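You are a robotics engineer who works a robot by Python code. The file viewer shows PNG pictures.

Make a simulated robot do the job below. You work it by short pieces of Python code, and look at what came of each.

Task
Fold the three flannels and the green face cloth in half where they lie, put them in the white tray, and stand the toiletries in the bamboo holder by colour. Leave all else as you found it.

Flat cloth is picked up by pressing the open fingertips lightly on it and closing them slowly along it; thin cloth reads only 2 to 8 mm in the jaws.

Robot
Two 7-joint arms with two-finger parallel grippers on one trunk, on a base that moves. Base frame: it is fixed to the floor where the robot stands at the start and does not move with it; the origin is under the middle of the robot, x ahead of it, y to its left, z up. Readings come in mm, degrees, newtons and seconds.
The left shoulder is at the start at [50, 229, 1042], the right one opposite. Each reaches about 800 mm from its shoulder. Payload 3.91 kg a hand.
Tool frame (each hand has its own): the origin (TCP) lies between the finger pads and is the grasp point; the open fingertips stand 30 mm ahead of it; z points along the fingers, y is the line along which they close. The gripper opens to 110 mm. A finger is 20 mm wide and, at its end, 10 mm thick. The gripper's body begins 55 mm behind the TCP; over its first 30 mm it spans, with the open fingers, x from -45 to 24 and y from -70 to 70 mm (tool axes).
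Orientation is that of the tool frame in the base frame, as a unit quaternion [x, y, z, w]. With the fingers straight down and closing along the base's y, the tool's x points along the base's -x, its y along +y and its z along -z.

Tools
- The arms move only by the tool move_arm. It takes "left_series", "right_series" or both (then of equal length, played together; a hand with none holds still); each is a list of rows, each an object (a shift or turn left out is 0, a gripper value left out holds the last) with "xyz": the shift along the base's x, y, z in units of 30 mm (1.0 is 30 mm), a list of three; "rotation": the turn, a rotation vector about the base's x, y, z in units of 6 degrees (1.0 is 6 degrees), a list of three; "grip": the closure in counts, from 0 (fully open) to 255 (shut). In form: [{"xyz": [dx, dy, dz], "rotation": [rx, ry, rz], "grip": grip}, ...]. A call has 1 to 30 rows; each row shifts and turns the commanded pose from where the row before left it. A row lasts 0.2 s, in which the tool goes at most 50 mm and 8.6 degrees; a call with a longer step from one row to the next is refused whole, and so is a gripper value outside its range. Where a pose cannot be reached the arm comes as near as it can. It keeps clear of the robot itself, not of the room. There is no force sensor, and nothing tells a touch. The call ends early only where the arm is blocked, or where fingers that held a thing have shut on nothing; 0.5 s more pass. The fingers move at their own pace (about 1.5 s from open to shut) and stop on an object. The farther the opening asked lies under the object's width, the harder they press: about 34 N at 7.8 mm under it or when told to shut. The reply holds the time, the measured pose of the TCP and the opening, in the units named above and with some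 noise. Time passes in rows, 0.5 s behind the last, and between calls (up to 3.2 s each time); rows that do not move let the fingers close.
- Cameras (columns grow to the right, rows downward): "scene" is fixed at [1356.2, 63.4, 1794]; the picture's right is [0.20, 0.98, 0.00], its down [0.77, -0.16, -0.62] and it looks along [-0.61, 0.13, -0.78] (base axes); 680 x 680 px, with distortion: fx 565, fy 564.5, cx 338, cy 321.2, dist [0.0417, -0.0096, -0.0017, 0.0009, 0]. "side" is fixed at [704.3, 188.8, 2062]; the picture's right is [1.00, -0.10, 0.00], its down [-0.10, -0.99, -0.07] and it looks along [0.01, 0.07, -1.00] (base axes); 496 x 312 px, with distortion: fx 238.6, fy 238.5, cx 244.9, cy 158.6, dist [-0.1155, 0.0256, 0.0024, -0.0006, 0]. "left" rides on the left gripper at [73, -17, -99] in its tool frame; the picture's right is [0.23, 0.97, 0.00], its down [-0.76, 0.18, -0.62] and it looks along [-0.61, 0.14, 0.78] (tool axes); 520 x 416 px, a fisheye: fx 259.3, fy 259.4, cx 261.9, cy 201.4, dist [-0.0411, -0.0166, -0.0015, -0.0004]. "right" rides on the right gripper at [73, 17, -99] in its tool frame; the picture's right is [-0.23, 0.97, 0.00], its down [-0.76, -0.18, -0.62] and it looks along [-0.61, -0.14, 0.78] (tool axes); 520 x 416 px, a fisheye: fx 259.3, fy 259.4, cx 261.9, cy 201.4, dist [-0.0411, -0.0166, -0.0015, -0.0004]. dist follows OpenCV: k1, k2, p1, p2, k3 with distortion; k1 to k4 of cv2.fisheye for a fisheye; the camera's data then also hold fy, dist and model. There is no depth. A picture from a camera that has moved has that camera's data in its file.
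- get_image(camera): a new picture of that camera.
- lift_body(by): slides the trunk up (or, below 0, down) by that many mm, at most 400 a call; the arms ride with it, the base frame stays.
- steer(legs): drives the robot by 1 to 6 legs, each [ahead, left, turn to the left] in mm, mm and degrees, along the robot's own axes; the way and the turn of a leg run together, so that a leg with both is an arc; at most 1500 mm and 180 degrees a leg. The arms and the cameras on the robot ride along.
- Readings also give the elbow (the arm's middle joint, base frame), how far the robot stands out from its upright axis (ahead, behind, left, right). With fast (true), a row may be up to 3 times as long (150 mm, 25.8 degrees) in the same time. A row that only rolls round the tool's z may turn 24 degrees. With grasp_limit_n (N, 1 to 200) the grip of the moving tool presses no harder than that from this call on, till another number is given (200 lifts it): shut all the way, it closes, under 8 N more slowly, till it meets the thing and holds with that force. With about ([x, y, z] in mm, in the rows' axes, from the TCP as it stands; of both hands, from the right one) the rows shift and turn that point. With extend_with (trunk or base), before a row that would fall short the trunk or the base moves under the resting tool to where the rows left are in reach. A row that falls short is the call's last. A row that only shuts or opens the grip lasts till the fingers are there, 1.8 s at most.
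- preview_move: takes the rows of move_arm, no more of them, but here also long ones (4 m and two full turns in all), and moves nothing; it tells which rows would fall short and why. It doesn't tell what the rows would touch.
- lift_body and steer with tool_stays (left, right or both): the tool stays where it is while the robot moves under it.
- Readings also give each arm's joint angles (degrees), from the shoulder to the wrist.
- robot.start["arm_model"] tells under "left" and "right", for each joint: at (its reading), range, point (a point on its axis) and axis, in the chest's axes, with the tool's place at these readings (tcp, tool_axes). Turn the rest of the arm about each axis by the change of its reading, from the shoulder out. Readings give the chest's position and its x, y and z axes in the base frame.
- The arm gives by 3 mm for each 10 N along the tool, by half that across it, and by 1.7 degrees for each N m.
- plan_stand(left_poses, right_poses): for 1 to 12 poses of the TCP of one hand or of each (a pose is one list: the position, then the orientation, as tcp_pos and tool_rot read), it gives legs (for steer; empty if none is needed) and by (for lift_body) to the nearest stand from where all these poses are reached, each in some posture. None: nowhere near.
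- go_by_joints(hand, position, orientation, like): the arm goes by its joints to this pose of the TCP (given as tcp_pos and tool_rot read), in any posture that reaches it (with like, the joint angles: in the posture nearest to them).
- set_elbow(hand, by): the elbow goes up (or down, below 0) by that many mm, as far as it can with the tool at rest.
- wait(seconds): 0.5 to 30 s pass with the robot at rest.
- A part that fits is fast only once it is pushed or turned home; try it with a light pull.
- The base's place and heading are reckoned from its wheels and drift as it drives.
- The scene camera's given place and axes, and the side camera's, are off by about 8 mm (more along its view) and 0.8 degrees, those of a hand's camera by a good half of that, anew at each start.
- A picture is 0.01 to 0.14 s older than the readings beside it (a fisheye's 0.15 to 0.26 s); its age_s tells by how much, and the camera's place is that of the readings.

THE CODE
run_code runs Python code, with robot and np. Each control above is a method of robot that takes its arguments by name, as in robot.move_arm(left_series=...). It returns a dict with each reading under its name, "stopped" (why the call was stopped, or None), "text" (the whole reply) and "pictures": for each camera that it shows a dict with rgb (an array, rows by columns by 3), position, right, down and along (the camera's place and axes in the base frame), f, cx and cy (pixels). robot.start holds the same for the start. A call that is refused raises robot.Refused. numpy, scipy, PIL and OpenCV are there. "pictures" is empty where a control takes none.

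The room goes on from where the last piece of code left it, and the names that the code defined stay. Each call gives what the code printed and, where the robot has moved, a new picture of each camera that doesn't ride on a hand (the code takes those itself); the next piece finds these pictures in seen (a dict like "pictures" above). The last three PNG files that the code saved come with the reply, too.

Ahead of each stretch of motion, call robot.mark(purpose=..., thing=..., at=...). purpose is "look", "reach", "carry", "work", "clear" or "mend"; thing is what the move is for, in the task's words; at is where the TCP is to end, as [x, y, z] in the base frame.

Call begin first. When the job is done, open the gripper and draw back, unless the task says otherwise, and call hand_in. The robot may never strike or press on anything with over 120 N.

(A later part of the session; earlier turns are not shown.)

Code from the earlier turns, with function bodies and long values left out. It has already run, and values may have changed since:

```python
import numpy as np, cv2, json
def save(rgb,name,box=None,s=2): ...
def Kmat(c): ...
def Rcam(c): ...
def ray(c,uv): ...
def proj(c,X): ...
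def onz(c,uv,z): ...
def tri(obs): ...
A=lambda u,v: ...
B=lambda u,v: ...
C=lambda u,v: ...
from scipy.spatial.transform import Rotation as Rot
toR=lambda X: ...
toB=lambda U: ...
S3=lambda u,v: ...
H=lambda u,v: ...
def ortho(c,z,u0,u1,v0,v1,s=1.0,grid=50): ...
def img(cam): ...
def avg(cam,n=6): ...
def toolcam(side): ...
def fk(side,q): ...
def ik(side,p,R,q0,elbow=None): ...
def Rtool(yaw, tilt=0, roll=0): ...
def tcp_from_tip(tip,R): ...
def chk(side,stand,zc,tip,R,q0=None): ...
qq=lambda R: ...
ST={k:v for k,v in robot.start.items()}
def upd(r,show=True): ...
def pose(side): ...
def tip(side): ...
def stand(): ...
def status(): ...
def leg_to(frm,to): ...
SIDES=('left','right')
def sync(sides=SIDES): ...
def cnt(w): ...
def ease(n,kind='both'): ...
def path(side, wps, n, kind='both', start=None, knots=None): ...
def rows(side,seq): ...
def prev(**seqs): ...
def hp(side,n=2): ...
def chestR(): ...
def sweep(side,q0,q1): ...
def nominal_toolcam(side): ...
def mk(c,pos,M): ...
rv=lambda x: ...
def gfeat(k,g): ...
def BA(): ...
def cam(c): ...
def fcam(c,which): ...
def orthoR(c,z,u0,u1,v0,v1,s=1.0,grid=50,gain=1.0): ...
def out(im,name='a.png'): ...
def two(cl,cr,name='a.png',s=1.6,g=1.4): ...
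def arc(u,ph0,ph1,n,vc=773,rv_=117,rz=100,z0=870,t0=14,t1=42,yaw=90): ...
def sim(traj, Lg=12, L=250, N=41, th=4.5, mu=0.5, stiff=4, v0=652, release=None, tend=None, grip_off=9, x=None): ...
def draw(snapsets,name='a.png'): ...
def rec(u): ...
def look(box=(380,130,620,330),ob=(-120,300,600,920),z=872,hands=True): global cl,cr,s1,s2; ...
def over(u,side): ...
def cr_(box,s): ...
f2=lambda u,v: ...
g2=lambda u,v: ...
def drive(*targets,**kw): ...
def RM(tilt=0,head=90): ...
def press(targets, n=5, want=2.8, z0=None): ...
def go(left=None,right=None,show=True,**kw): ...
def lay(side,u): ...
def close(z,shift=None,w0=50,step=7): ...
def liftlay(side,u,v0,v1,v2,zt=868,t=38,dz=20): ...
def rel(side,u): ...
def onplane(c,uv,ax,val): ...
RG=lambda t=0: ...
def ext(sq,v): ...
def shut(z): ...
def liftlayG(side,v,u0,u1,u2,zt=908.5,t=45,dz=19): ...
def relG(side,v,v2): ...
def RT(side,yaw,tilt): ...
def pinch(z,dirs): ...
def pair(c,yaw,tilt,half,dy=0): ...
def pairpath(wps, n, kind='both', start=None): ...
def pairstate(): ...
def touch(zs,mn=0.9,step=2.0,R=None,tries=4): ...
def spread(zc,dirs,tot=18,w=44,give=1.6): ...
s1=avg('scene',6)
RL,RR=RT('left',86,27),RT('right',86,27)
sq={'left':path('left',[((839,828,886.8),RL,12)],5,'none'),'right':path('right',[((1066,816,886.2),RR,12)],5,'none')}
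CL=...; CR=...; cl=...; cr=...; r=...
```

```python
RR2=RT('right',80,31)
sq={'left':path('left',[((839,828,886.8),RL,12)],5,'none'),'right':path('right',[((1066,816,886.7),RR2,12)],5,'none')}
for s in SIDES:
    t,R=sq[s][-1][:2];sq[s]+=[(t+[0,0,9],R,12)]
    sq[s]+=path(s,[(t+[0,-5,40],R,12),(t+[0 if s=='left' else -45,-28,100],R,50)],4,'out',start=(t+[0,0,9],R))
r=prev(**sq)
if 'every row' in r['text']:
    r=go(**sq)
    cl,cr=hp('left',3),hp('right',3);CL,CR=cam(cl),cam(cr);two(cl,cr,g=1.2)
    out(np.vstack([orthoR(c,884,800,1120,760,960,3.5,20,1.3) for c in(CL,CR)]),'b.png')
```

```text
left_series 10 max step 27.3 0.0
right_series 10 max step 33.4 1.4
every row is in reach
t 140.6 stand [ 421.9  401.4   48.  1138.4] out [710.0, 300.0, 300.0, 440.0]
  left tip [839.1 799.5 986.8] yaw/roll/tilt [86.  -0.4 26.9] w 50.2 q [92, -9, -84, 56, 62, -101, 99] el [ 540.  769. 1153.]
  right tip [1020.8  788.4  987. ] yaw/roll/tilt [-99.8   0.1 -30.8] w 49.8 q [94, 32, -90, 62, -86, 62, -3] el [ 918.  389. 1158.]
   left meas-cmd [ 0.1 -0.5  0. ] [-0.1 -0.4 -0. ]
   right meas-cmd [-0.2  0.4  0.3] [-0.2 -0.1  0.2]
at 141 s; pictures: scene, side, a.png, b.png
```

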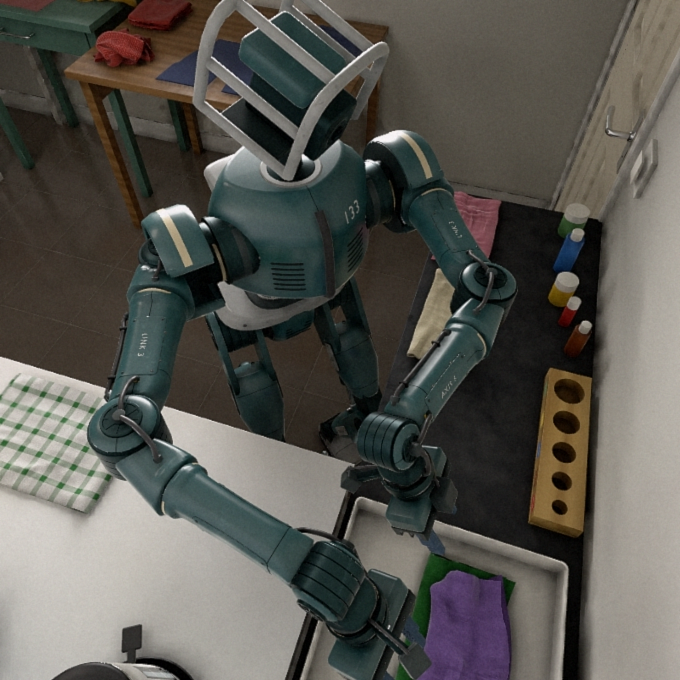

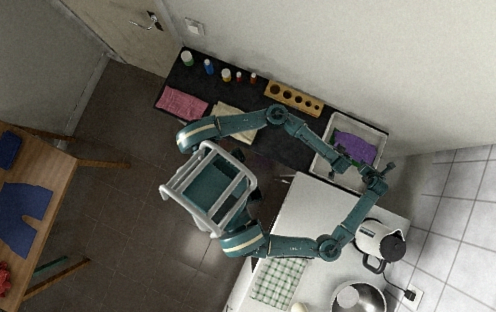

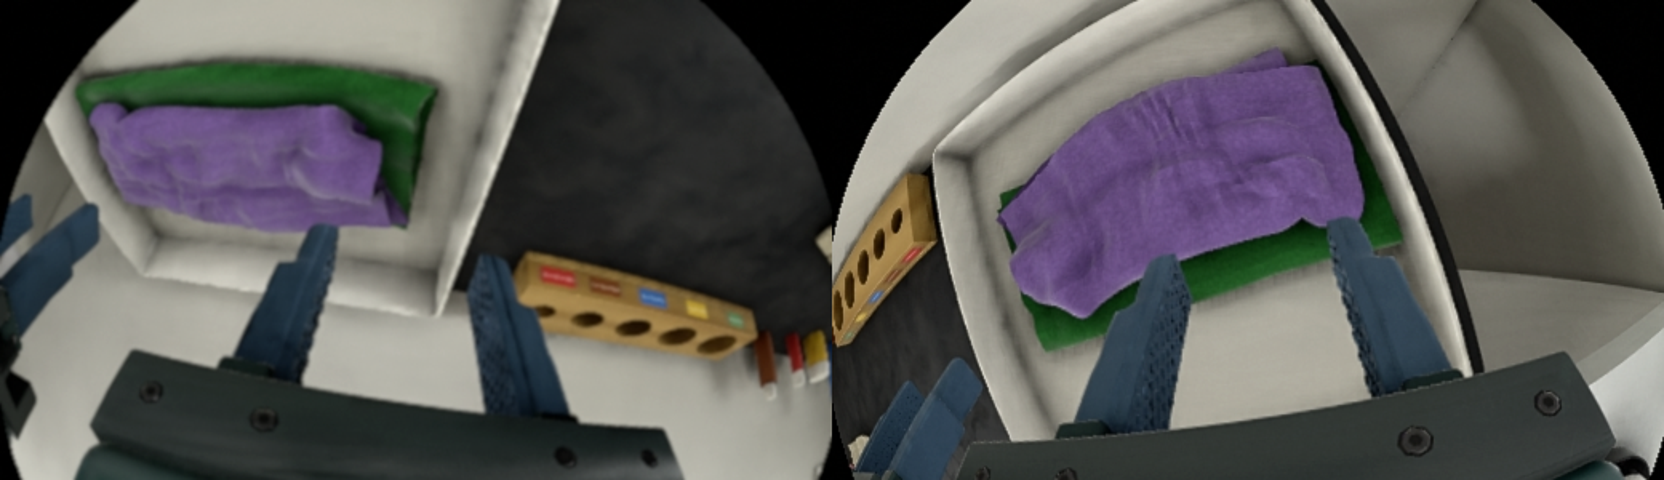

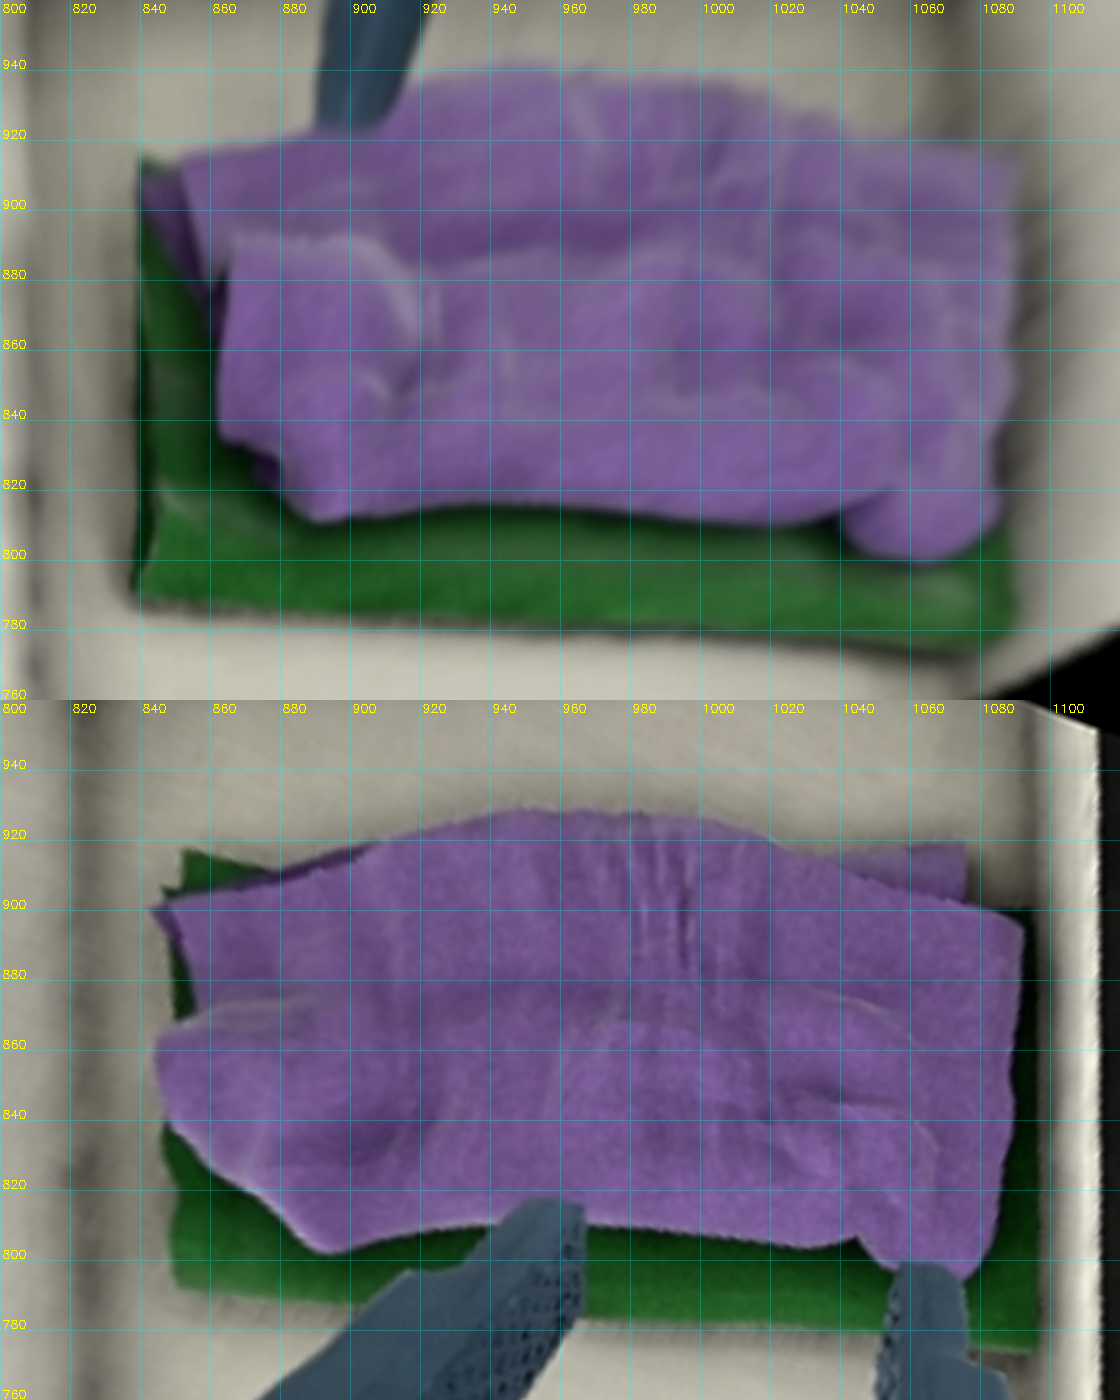

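```python
cl=hp('left',8);save(np.clip((cl['rgbf']/255)**0.8*300,0,255),'a.png',(160,35,290,155),9)
s1=avg('scene',8);save(np.clip((s1['rgbf']/255)**0.8*320,0,255),'b.png',(410,545,525,630),11)
s2=avg('side',10);save(np.clip((s2['rgbf']/255)**0.8*280,0,255),'c.png',(318,115,390,180),15)
```

```text
at 141 s; pictures: a.png, b.png, c.png
```

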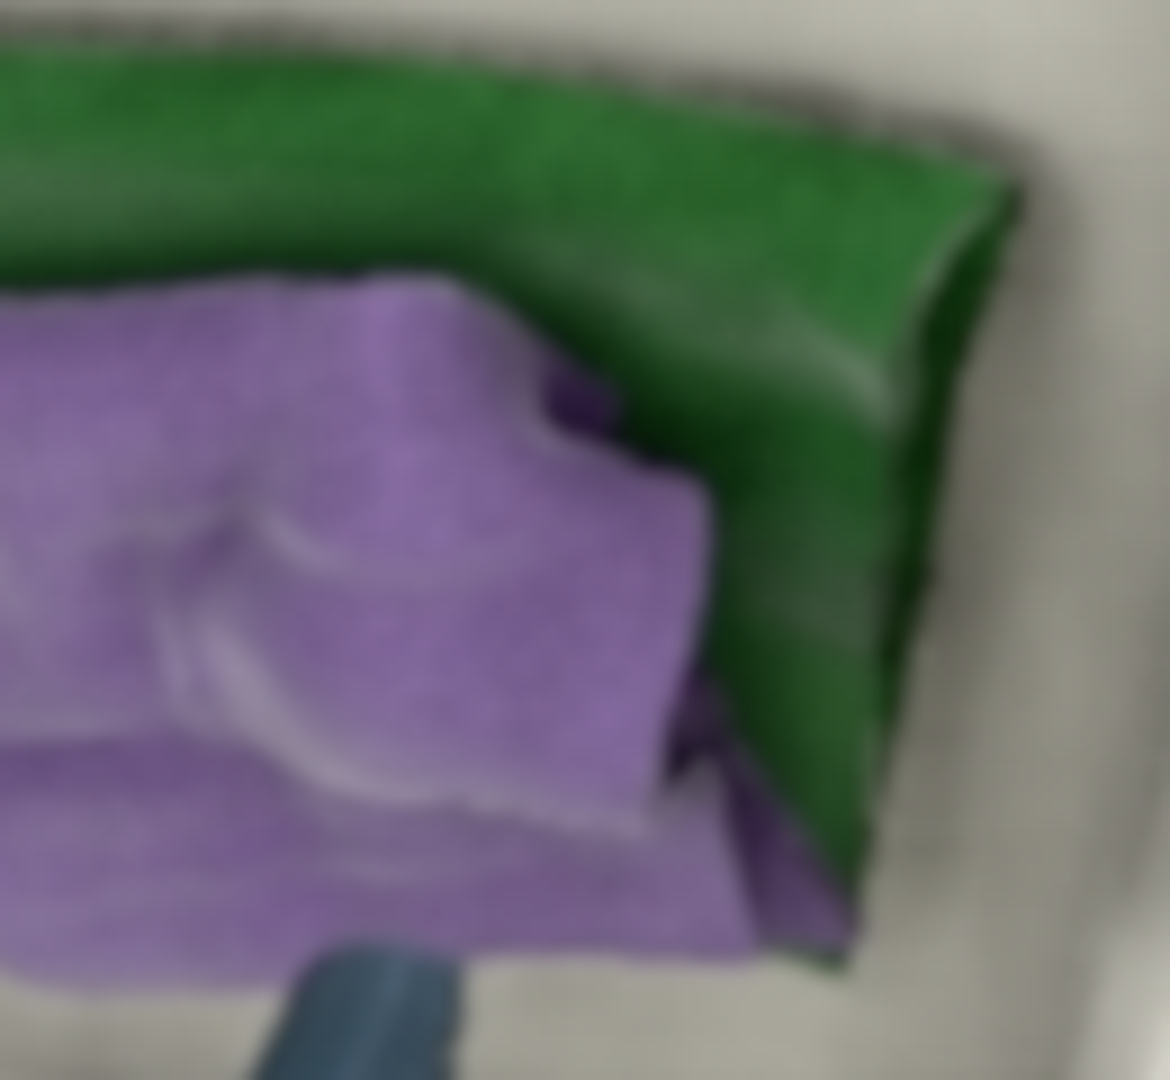

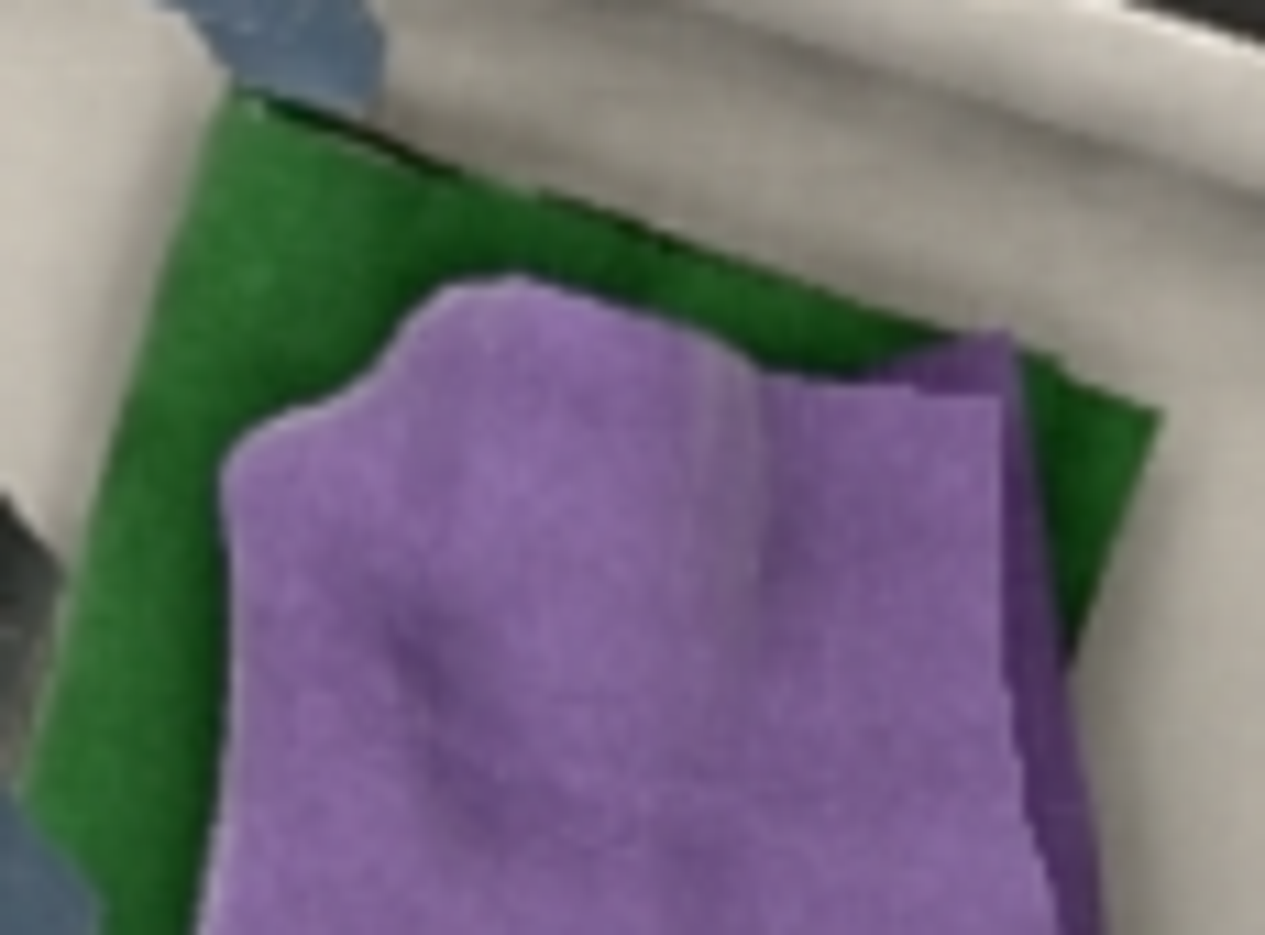

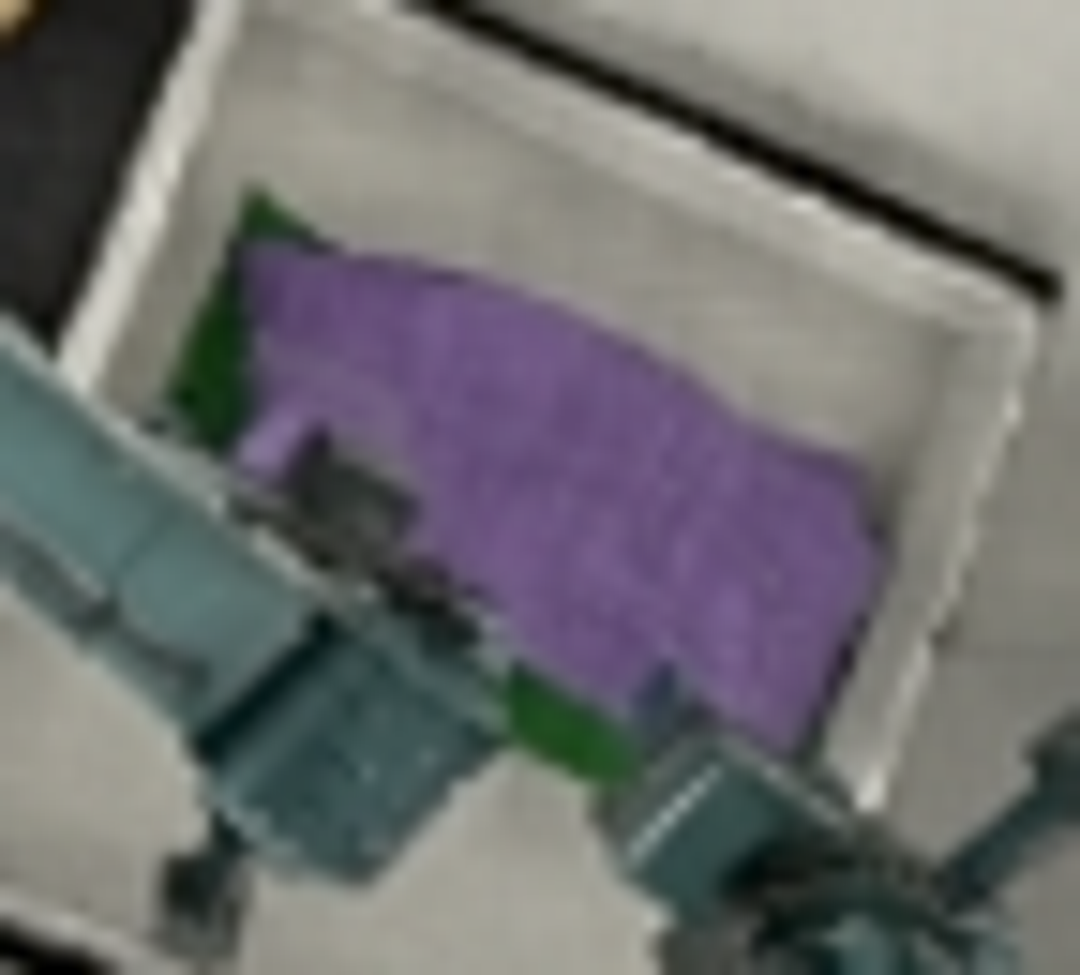

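```python
import inspect
status()
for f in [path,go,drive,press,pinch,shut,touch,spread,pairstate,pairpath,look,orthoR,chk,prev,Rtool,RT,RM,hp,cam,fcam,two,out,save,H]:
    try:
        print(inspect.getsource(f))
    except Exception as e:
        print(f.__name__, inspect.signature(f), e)
```

```text
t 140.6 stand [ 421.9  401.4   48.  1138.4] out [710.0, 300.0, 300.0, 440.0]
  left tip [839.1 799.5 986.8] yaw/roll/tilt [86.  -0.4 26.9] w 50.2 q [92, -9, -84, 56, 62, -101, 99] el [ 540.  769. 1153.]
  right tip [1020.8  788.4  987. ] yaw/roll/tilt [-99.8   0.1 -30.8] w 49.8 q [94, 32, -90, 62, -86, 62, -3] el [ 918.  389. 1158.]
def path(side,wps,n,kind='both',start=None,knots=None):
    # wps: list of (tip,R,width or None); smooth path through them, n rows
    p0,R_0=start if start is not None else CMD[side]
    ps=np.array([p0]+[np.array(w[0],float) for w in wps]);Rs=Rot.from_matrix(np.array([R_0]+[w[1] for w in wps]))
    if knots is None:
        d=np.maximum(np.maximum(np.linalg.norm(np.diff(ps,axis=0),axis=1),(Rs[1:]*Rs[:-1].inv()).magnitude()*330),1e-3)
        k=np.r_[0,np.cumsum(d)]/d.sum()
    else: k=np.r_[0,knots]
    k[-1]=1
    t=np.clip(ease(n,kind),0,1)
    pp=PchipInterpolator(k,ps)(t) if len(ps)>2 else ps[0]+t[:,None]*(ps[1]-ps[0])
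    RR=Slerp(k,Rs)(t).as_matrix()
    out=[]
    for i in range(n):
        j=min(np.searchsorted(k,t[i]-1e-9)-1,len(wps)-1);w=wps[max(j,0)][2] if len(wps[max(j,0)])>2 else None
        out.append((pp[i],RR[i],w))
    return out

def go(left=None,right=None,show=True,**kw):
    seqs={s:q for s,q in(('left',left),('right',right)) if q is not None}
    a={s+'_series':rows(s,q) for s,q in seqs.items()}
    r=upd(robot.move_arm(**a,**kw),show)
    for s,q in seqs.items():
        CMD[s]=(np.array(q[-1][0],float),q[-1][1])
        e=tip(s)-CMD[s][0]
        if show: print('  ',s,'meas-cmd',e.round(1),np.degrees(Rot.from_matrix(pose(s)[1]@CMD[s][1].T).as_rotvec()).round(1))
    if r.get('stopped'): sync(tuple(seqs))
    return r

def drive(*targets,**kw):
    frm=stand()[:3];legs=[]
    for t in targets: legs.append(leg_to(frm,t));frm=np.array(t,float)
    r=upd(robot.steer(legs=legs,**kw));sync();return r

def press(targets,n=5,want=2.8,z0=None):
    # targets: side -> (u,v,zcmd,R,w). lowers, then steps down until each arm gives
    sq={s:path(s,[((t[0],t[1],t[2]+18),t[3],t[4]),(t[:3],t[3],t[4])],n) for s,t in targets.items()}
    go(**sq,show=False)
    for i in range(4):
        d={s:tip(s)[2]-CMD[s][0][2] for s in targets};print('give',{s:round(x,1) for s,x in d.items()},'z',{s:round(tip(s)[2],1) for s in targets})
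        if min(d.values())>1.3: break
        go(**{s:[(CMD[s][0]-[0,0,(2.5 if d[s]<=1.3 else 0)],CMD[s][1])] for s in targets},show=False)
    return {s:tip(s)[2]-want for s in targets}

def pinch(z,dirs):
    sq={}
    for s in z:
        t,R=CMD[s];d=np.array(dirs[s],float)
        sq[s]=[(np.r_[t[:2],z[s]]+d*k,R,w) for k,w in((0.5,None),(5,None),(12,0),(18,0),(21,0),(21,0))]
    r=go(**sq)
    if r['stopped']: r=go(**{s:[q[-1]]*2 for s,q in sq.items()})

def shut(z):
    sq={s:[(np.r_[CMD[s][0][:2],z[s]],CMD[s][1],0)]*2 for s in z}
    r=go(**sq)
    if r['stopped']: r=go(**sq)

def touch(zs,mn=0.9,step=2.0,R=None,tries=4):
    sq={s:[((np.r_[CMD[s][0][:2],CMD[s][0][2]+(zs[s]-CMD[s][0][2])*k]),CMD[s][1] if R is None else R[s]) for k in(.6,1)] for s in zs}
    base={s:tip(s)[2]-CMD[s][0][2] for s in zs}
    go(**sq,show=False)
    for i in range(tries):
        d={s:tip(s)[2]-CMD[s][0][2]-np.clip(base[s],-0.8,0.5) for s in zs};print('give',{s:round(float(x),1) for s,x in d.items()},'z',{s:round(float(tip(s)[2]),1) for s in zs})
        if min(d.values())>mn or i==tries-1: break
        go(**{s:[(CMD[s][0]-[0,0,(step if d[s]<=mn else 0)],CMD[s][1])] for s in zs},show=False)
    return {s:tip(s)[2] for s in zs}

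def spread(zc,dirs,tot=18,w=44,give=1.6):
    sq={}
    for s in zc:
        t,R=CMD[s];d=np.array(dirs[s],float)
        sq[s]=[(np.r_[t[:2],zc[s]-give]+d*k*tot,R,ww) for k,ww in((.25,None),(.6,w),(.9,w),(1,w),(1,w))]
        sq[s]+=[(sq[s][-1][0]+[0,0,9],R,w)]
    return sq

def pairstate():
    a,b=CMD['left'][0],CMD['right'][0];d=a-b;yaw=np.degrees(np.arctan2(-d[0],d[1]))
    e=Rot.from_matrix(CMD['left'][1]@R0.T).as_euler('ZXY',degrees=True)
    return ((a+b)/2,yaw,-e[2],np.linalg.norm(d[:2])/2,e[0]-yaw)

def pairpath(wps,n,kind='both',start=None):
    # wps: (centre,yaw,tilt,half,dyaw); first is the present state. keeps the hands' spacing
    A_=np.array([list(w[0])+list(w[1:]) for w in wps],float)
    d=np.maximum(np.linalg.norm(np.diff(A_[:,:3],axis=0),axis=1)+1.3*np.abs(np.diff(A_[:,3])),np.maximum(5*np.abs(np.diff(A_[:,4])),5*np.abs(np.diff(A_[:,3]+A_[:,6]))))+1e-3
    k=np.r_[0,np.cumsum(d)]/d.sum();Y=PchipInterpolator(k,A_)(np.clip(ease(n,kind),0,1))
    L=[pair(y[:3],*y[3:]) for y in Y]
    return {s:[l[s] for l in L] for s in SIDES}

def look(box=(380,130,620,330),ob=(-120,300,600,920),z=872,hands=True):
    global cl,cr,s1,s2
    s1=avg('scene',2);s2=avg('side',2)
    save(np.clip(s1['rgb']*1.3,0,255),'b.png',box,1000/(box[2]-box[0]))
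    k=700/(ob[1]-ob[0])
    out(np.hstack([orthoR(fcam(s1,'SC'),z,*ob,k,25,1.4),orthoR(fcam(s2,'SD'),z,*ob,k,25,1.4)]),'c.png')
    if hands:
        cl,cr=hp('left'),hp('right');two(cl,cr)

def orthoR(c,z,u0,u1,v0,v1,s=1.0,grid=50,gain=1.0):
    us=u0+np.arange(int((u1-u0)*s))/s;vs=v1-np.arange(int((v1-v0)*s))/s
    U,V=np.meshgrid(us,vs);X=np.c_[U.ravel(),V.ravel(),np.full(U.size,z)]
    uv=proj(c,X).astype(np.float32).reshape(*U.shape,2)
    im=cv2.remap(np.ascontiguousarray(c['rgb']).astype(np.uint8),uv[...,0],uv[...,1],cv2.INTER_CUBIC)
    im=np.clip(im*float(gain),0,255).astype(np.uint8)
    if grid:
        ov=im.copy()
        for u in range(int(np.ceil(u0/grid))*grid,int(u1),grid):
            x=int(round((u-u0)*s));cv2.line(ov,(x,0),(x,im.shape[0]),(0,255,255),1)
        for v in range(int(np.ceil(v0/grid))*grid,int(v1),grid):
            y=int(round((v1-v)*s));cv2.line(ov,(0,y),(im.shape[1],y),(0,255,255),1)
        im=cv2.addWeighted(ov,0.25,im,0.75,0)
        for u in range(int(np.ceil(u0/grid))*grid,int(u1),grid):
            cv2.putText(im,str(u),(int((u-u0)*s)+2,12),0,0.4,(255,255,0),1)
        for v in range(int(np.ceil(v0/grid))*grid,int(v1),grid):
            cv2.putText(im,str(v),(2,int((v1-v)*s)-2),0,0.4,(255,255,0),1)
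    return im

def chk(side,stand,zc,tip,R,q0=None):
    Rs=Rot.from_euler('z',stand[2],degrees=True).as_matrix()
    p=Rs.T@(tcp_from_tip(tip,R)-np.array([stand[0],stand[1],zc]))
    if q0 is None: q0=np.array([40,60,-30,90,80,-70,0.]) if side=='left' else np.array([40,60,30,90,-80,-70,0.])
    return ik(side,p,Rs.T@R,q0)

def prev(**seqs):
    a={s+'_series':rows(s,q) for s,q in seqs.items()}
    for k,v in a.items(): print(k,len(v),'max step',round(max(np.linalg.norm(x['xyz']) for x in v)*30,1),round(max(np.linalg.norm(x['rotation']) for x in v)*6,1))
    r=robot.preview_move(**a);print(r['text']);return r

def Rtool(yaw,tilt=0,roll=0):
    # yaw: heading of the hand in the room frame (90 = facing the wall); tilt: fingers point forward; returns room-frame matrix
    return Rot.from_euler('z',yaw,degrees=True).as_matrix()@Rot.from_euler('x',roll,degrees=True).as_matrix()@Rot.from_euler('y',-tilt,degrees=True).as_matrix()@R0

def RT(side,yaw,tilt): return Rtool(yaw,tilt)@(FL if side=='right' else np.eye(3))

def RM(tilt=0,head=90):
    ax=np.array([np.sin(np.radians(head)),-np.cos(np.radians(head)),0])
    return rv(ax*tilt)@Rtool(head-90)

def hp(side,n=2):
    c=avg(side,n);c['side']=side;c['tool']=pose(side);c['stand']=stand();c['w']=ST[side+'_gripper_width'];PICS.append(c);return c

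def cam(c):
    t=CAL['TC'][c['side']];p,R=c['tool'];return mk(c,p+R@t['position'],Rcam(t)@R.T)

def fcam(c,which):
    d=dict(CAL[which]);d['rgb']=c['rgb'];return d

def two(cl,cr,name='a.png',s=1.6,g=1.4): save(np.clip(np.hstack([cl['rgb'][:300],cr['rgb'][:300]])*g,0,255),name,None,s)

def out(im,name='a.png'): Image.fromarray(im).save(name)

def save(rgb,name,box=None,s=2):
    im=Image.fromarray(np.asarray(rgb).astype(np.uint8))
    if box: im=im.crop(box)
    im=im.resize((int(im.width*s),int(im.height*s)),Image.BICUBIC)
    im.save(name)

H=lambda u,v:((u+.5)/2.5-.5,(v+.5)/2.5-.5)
at 141 s; pictures: none, as the robot has not moved
```

```python
s1=avg('scene',3);s2=avg('side',3)
save(np.clip(s1['rgb']*1.2,0,255),'a.png',None,1.5)
out(np.vstack([orthoR(fcam(s1,'SC'),875,-120,1160,600,1030,1.1,50,1.4),orthoR(fcam(s2,'SD'),875,-120,1160,600,1030,1.1,50,1.4)]),'b.png')
cl,cr=hp('left'),hp('right')
save(np.clip(np.hstack([cl['rgb'],cr['rgb']])*1.3,0,255),'c.png',None,1.5)
```

```text
at 141 s; pictures: a.png, b.png, c.png
```

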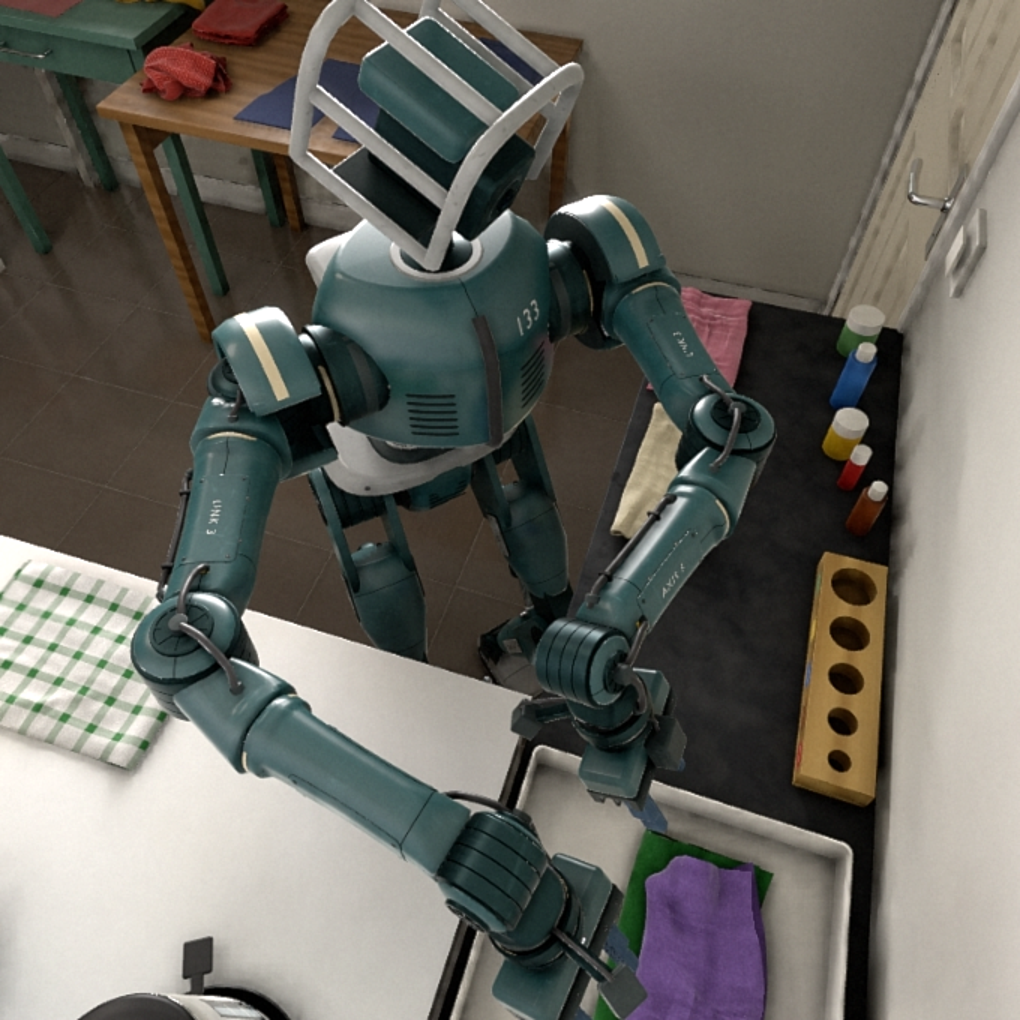

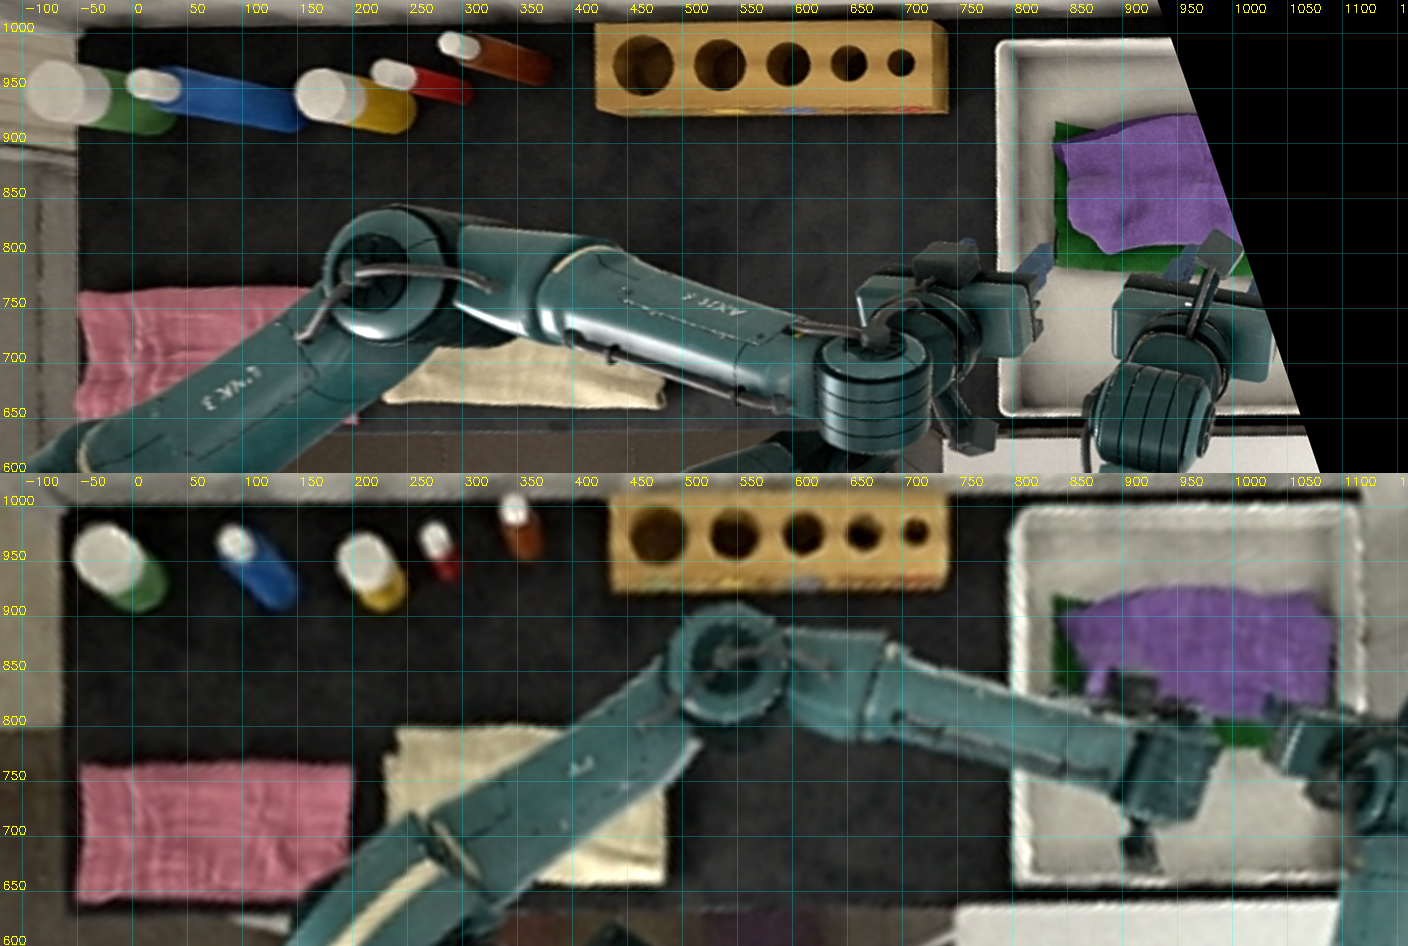

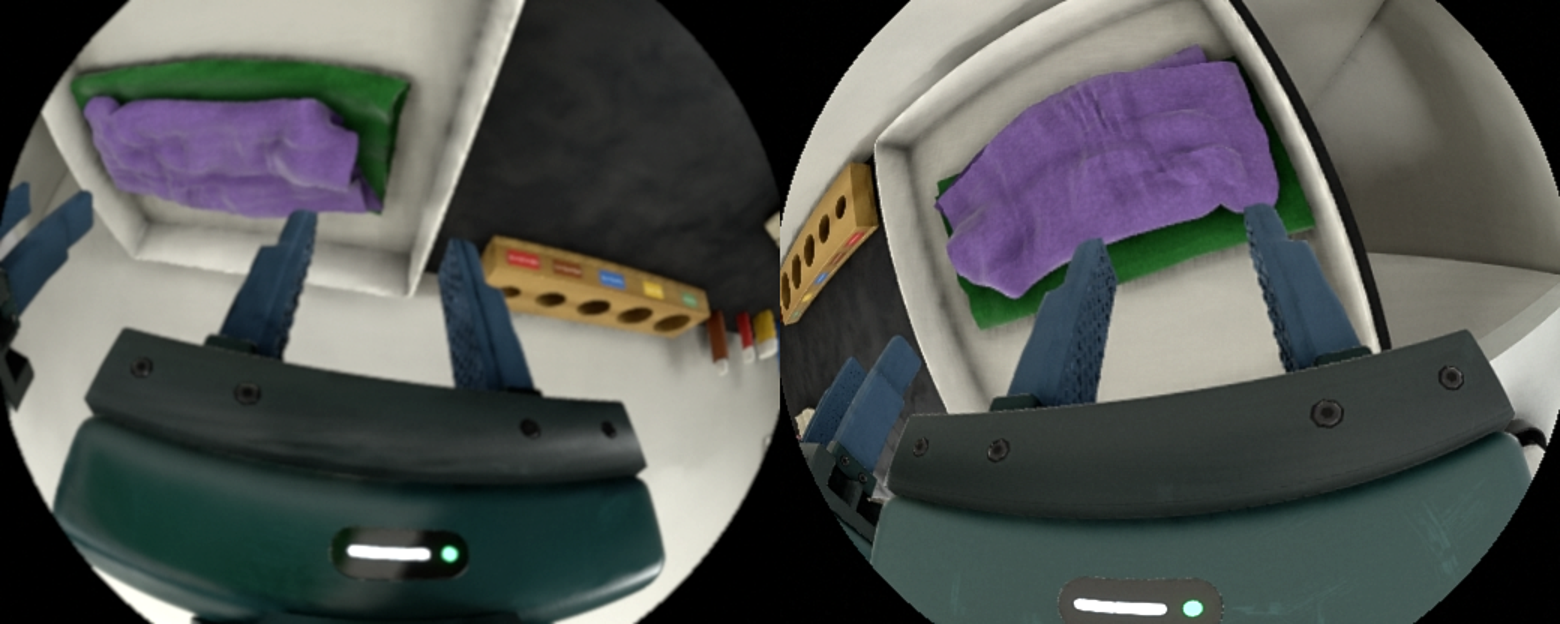

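```python
p0=robot.start['pictures']
print(p0.keys())
a=orthoR(fcam(p0['side'],'SD'),868,-120,1160,300,1030,1.1,50,1.4)
out(a,'a.png')
out(np.hstack([orthoR(cam(cl),885,800,1130,730,980,2.4,25,1.4),orthoR(cam(cr),885,800,1130,730,980,2.4,25,1.4)]),'b.png')
save(np.clip(np.hstack([cl['rgb'][10:170,30:300],cr['rgb'][20:230,90:360][30:190]])*1.4,0,255),'c.png',None,3)
```

```text
dict_keys(['scene', 'right', 'left', 'side'])
at 141 s; pictures: a.png, b.png, c.png
```

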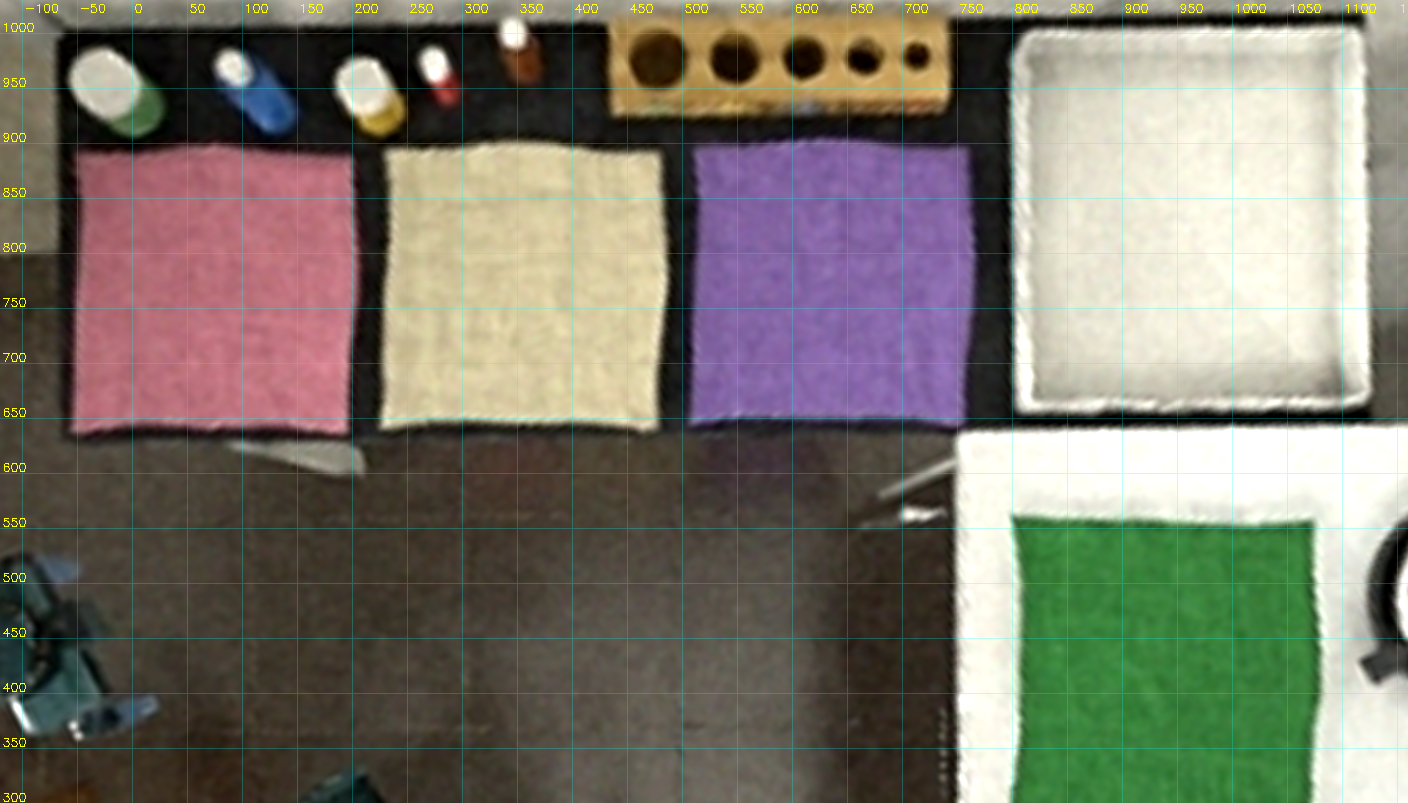

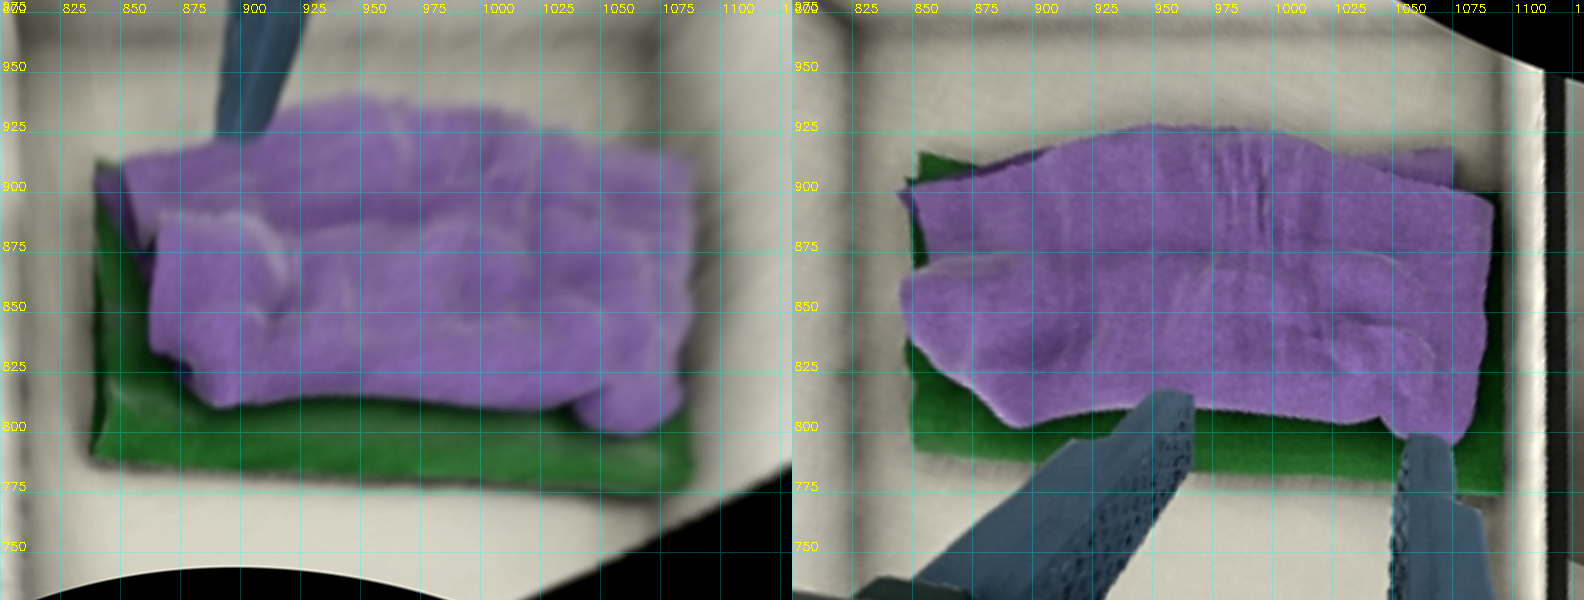

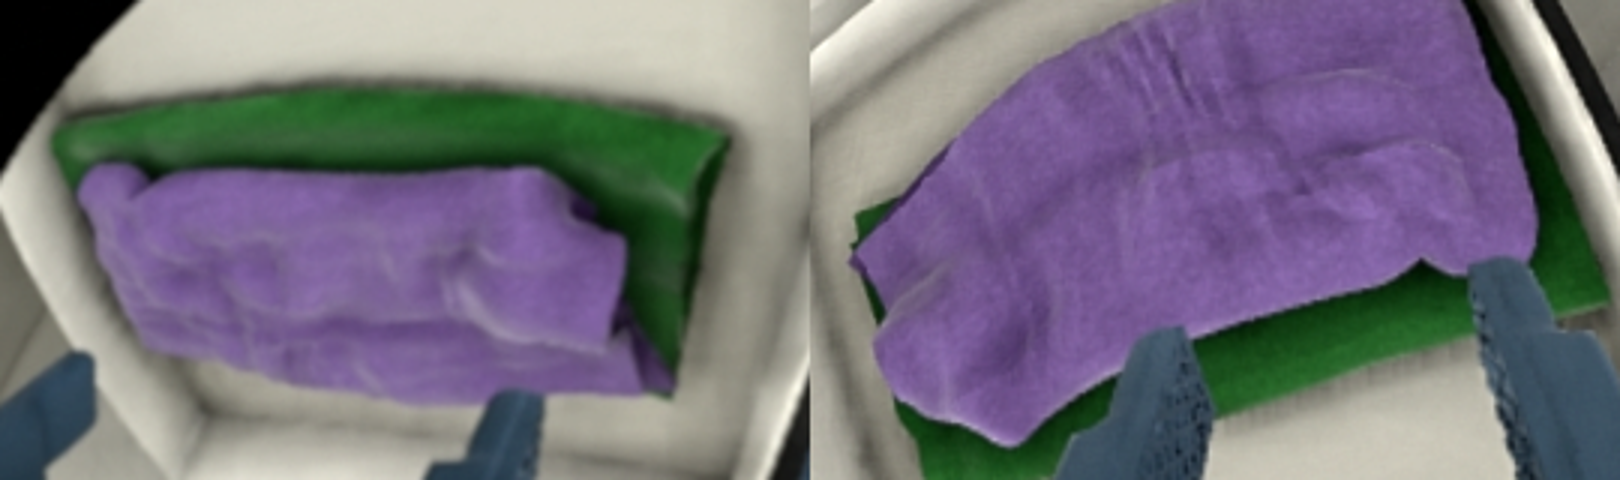

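```python
print([k for k in ST.keys()])
qL=np.array(ST['left_joint_angles'] if 'left_joint_angles' in ST else [92,-9,-84,56,62,-101,99.]);qR=np.array([94,32,-90,62,-86,62,-3.])
for side in SIDES:
    print(side,[j['range'] for j in robot.start['arm_model'][side]['joints']] if 'joints' in robot.start['arm_model'][side] else robot.start['arm_model'][side].keys())
for st in [(348,271,90),(370,285,88),(390,295,84),(410,300,80)]:
    print(st)
    for z in (872,1050):
        print('  L',chk('left',st,1139,np.array([264,688,z]),RT('left',90,18),qL))
        print('  R',chk('right',st,1139,np.array([456,688,z]),RT('right',90,18),qR))
```

```text
['stopped', 'text', 'time_s', 'left_tcp_pos', 'left_tool_rot', 'left_gripper_width', 'left_joint angles', 'left_elbow', 'right_tcp_pos', 'right_tool_rot', 'right_gripper_width', 'right_joint angles', 'right_elbow', 'trunk travel left (down, up)', 'robot x, y, heading', 'stands out', 'chest position', 'chest axes', 'pictures', 'arm_model', "left joints allow a turn about the tool's z of", "right joints allow a turn about the tool's z of", 'stopped in row 2 (left hand)', 'stopped in row 4 (left hand)', 'stopped in row 2 (right hand)']
left dict_keys(['at', 'range', 'point', 'axis', 'slides', 'tcp', 'tool_axes'])
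right dict_keys(['at', 'range', 'point', 'axis', 'slides', 'tcp', 'tool_axes'])
(348, 271, 90)
  L (array([  90.00708375,   32.41235883, -101.57385338,  120.54021323,   65.7922495 ,  -80.12122085,   91.8149088 ]), np.float64(0.002728517944628351), np.float64(23.45978676731697), array([322.19786994, 378.63429237,  -3.99052123]))
  R (array([  90.95531691,   37.08680315, -102.8095987 ,  122.69113324, -114.35627613,   78.63261559,   89.61520385]), np.float64(0.004455423871345621), np.float64(21.308866762264017), array([ 309.07112979, -400.42339162,   -0.10823647]))
  L (array([ 121.55711485,   32.0950359 , -100.51404345,  116.88871626,   98.84573609,  -82.02043303,   83.11906676]), np.float64(0.0016212178534296372), np.float64(27.111283740494358), array([284.59576924, 377.06403485, 139.78529084]))
  R (array([ 122.32029086,   36.64015046, -101.51397258,  118.98154103,  -81.28644718,   82.02407468,   80.57405902]), np.float64(0.0019501153284112926), np.float64(25.018458973537136), array([ 272.20429889, -398.32230142,  135.86414629]))
(370, 285, 88)
  L (array([  89.38548349,   39.79941735, -101.65261537,  127.04518458,   64.07202037,  -81.13302594,   92.82060162]), np.float64(0.006648182843552352), np.float64(16.954815418479143), array([300.63805375, 412.39352615,  -6.73825687]))
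  R (array([  92.31466123,   30.13203227, -104.06571863,  121.76955441, -113.52452739,   78.56647671,   93.69422239]), np.float64(0.004065372850394503), np.float64(22.230445590534032), array([ 327.80236877, -367.88506591,    6.37232037]))
  L (array([ 123.19502125,   39.30541815, -100.91293828,  123.20344993,   99.14726985,  -83.28633318,   84.09595046]), np.float64(0.003266107270835587), np.float64(20.796550069707266), array([263.2064532 , 410.18590621, 134.9545239 ]))
  R (array([ 122.75299562,   30.4337478 , -100.70744198,  118.08484864,  -80.11013025,   80.7579635 ,   83.80238619]), np.float64(0.0016543981601889262), np.float64(25.915151356417255), array([ 285.15743794, -369.12901518,  146.86288664]))
(390, 295, 84)
  L (array([  87.91232627,   49.76314038, -101.15907042,  133.97209341,   61.94761686,  -82.53422789,   93.54292035]), np.float64(0.017830300023485377), np.float64(10.027906591376848), array([264.92524179, 452.98194732, -11.71611945]))
  R (array([  93.32969691,   21.32140805, -104.59096001,  118.23955608, -112.06381024,   77.70608963,   95.04850395]), np.float64(0.002938818287827234), np.float64(25.76044391808601), array([ 345.60376682, -323.73311042,   12.16008469]))
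  L (array([ 125.54662213,   48.77274338, -101.72060092,  129.84687226,   99.63445589,  -85.77585627,   85.09573722]), np.float64(0.009385757658651704), np.float64(14.153127737089534), array([230.57017514, 449.25441268, 124.01784887]))
  R (array([122.6037802 ,  22.35633704, -99.50373975, 114.63862247, -79.13138238,  79.15023716,  84.58266752]), np.float64(0.001175831286665051), np.float64(29.361377525501283), array([ 299.61048157, -328.71724307,  155.74005053]))
(410, 300, 80)
  L (array([ 84.93692478,  60.44319569, -99.12956689, 139.56041039,  59.8991066 , -83.53429113,  92.14215226]), np.float64(0.037505189868005315), np.float64(4.439589609435444), array([219.13722727, 488.92362136, -18.17733712]))
  R (array([  93.74253782,   12.94858495, -104.43699706,  113.57170909, -110.59112353,   76.91085729,   94.76820903]), np.float64(0.0022547668708095044), np.float64(30.428290910387076), array([ 356.12695304, -279.6361058 ,   15.03636841]))
  L (array([ 127.9701362 ,   58.66607279, -102.41366566,  135.12836434,  100.08173759,  -89.17081048,   84.5141371 ]), np.float64(0.0205771428442168), np.float64(8.871635664363652), array([192.87369663, 483.63625207, 106.04472846]))
  R (array([122.32672859,  14.4793981 , -98.29081322, 110.0565649 , -78.36533543,  77.94883658,  84.13149734]), np.float64(0.0010949244273806712), np.float64(33.943435098695346), array([ 309.35366539, -287.39482788,  160.71596038]))
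at 141 s; pictures: none, as the robot has not moved
```

```python
np.set_printoptions(precision=1,suppress=True)
for st in [(422,401,48),(422,401,42),(422,395,38),(422,380,35)]:
    print(st)
    for c,tl in (((957,815,1020),25),((957,700,876),25),((957,720,980),22)):
        P_=pair(c,90,tl,73)
        for s,q in(('left',qL),('right',qR)):
            r=chk(s,st,1139,P_[s][0],P_[s][1],q);print('  ',s,c,r[0].round(0),round(r[1],1),round(r[2],1))
# pre-grasp in the robot's frame
def carry_frame(p,R,frm,to):
    A=Rot.from_euler('z',to[2]-frm[2],degrees=True).as_matrix()
    return A@(np.array(p,float)-[frm[0],frm[1],0])+[to[0],to[1],0],A@R
SB=(370,283,88)
now=stand()[:3]
tg={s:carry_frame(p,RT(s,90,18),SB,now) for s,p in(('left',(266,690,975)),('right',(454,690,975)))}
print(tg['left'][0],tg['right'][0])
sq={s:path(s,[(tg[s][0],tg[s][1],50)],10) for s in SIDES}
r=prev(**sq)
```

```text
(422, 401, 48)
   left (957, 815, 1020) [ 99. -23. -90.  25.  72. -94.  87.] 11.6 0.0
   right (957, 815, 1020) [ 97.  15. -87.  29. -79.  76. -29.] 0.0 26.8
   left (957, 700, 876) [ 81. -23. -90.  46.  58. -93. 110.] 21.6 0.0
   right (957, 700, 876) [ 78.  44. -82.  71. -90.  63. -18.] 0.0 52.1
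   left (957, 720, 980) [ 96. -23. -90.  41.  74. -97. 104.] 14.3 0.0
   right (957, 720, 980) [ 94.  38. -89.  64. -82.  74. -17.] 0.0 41.4
(422, 401, 42)
   left (957, 815, 1020) [ 102.  -14. -100.   34.   83.  -95.   93.] 0.0 9.1
   right (957, 815, 1020) [ 97.  -2. -84.   8. -80.  77. -39.] 11.5 5.8
   left (957, 700, 876) [ 84. -20. -96.  43.  66. -93. 113.] 0.1 2.8
   right (957, 700, 876) [ 80.  33. -83.  62. -89.  64. -22.] 0.0 51.4
   left (957, 720, 980) [ 100.  -17. -100.   44.   85.  -95.  108.] 0.0 5.6
   right (957, 720, 980) [ 94.  27. -89.  54. -81.  74. -22.] 0.0 41.1
(422, 395, 38)
   left (957, 815, 1020) [ 105.   -5. -106.   44.   88.  -93.   98.] 0.0 17.5
   right (957, 815, 1020) [ 97.  -6. -84.   8. -79.  75. -39.] 29.0 5.6
   left (957, 700, 876) [  87.  -13. -100.   51.   72.  -92.  118.] 0.0 10.1
   right (957, 700, 876) [ 81.  24. -83.  53. -88.  64. -26.] 0.0 46.7
   left (957, 720, 980) [ 103.  -10. -105.   52.   90.  -93.  112.] 0.0 12.8
   right (957, 720, 980) [ 94.  17. -89.  43. -80.  75. -26.] 0.0 39.7
(422, 380, 35)
   left (957, 815, 1020) [ 107.    1. -108.   49.   89.  -92.  100.] 0.0 22.6
   right (957, 815, 1020) [ 96. -10. -84.   8. -79.  72. -38.] 48.9 5.6
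   left (957, 700, 876) [  90.   -7. -104.   57.   75.  -91.  120.] 0.0 16.3
   right (957, 700, 876) [ 81.  13. -83.  41. -86.  65. -31.] 0.0 36.5
   left (957, 720, 980) [ 105.   -4. -107.   57.   92.  -92.  113.] 0.0 18.9
   right (957, 720, 980) [ 94.   3. -87.  25. -79.  76. -35.] 0.0 22.8
[604. 780. 975.] [748.  659.1 975. ]
left_series 10 max step 29.5 4.5
right_series 10 max step 37.0 4.0
every row is in reach
at 141 s; pictures: scene, side
```

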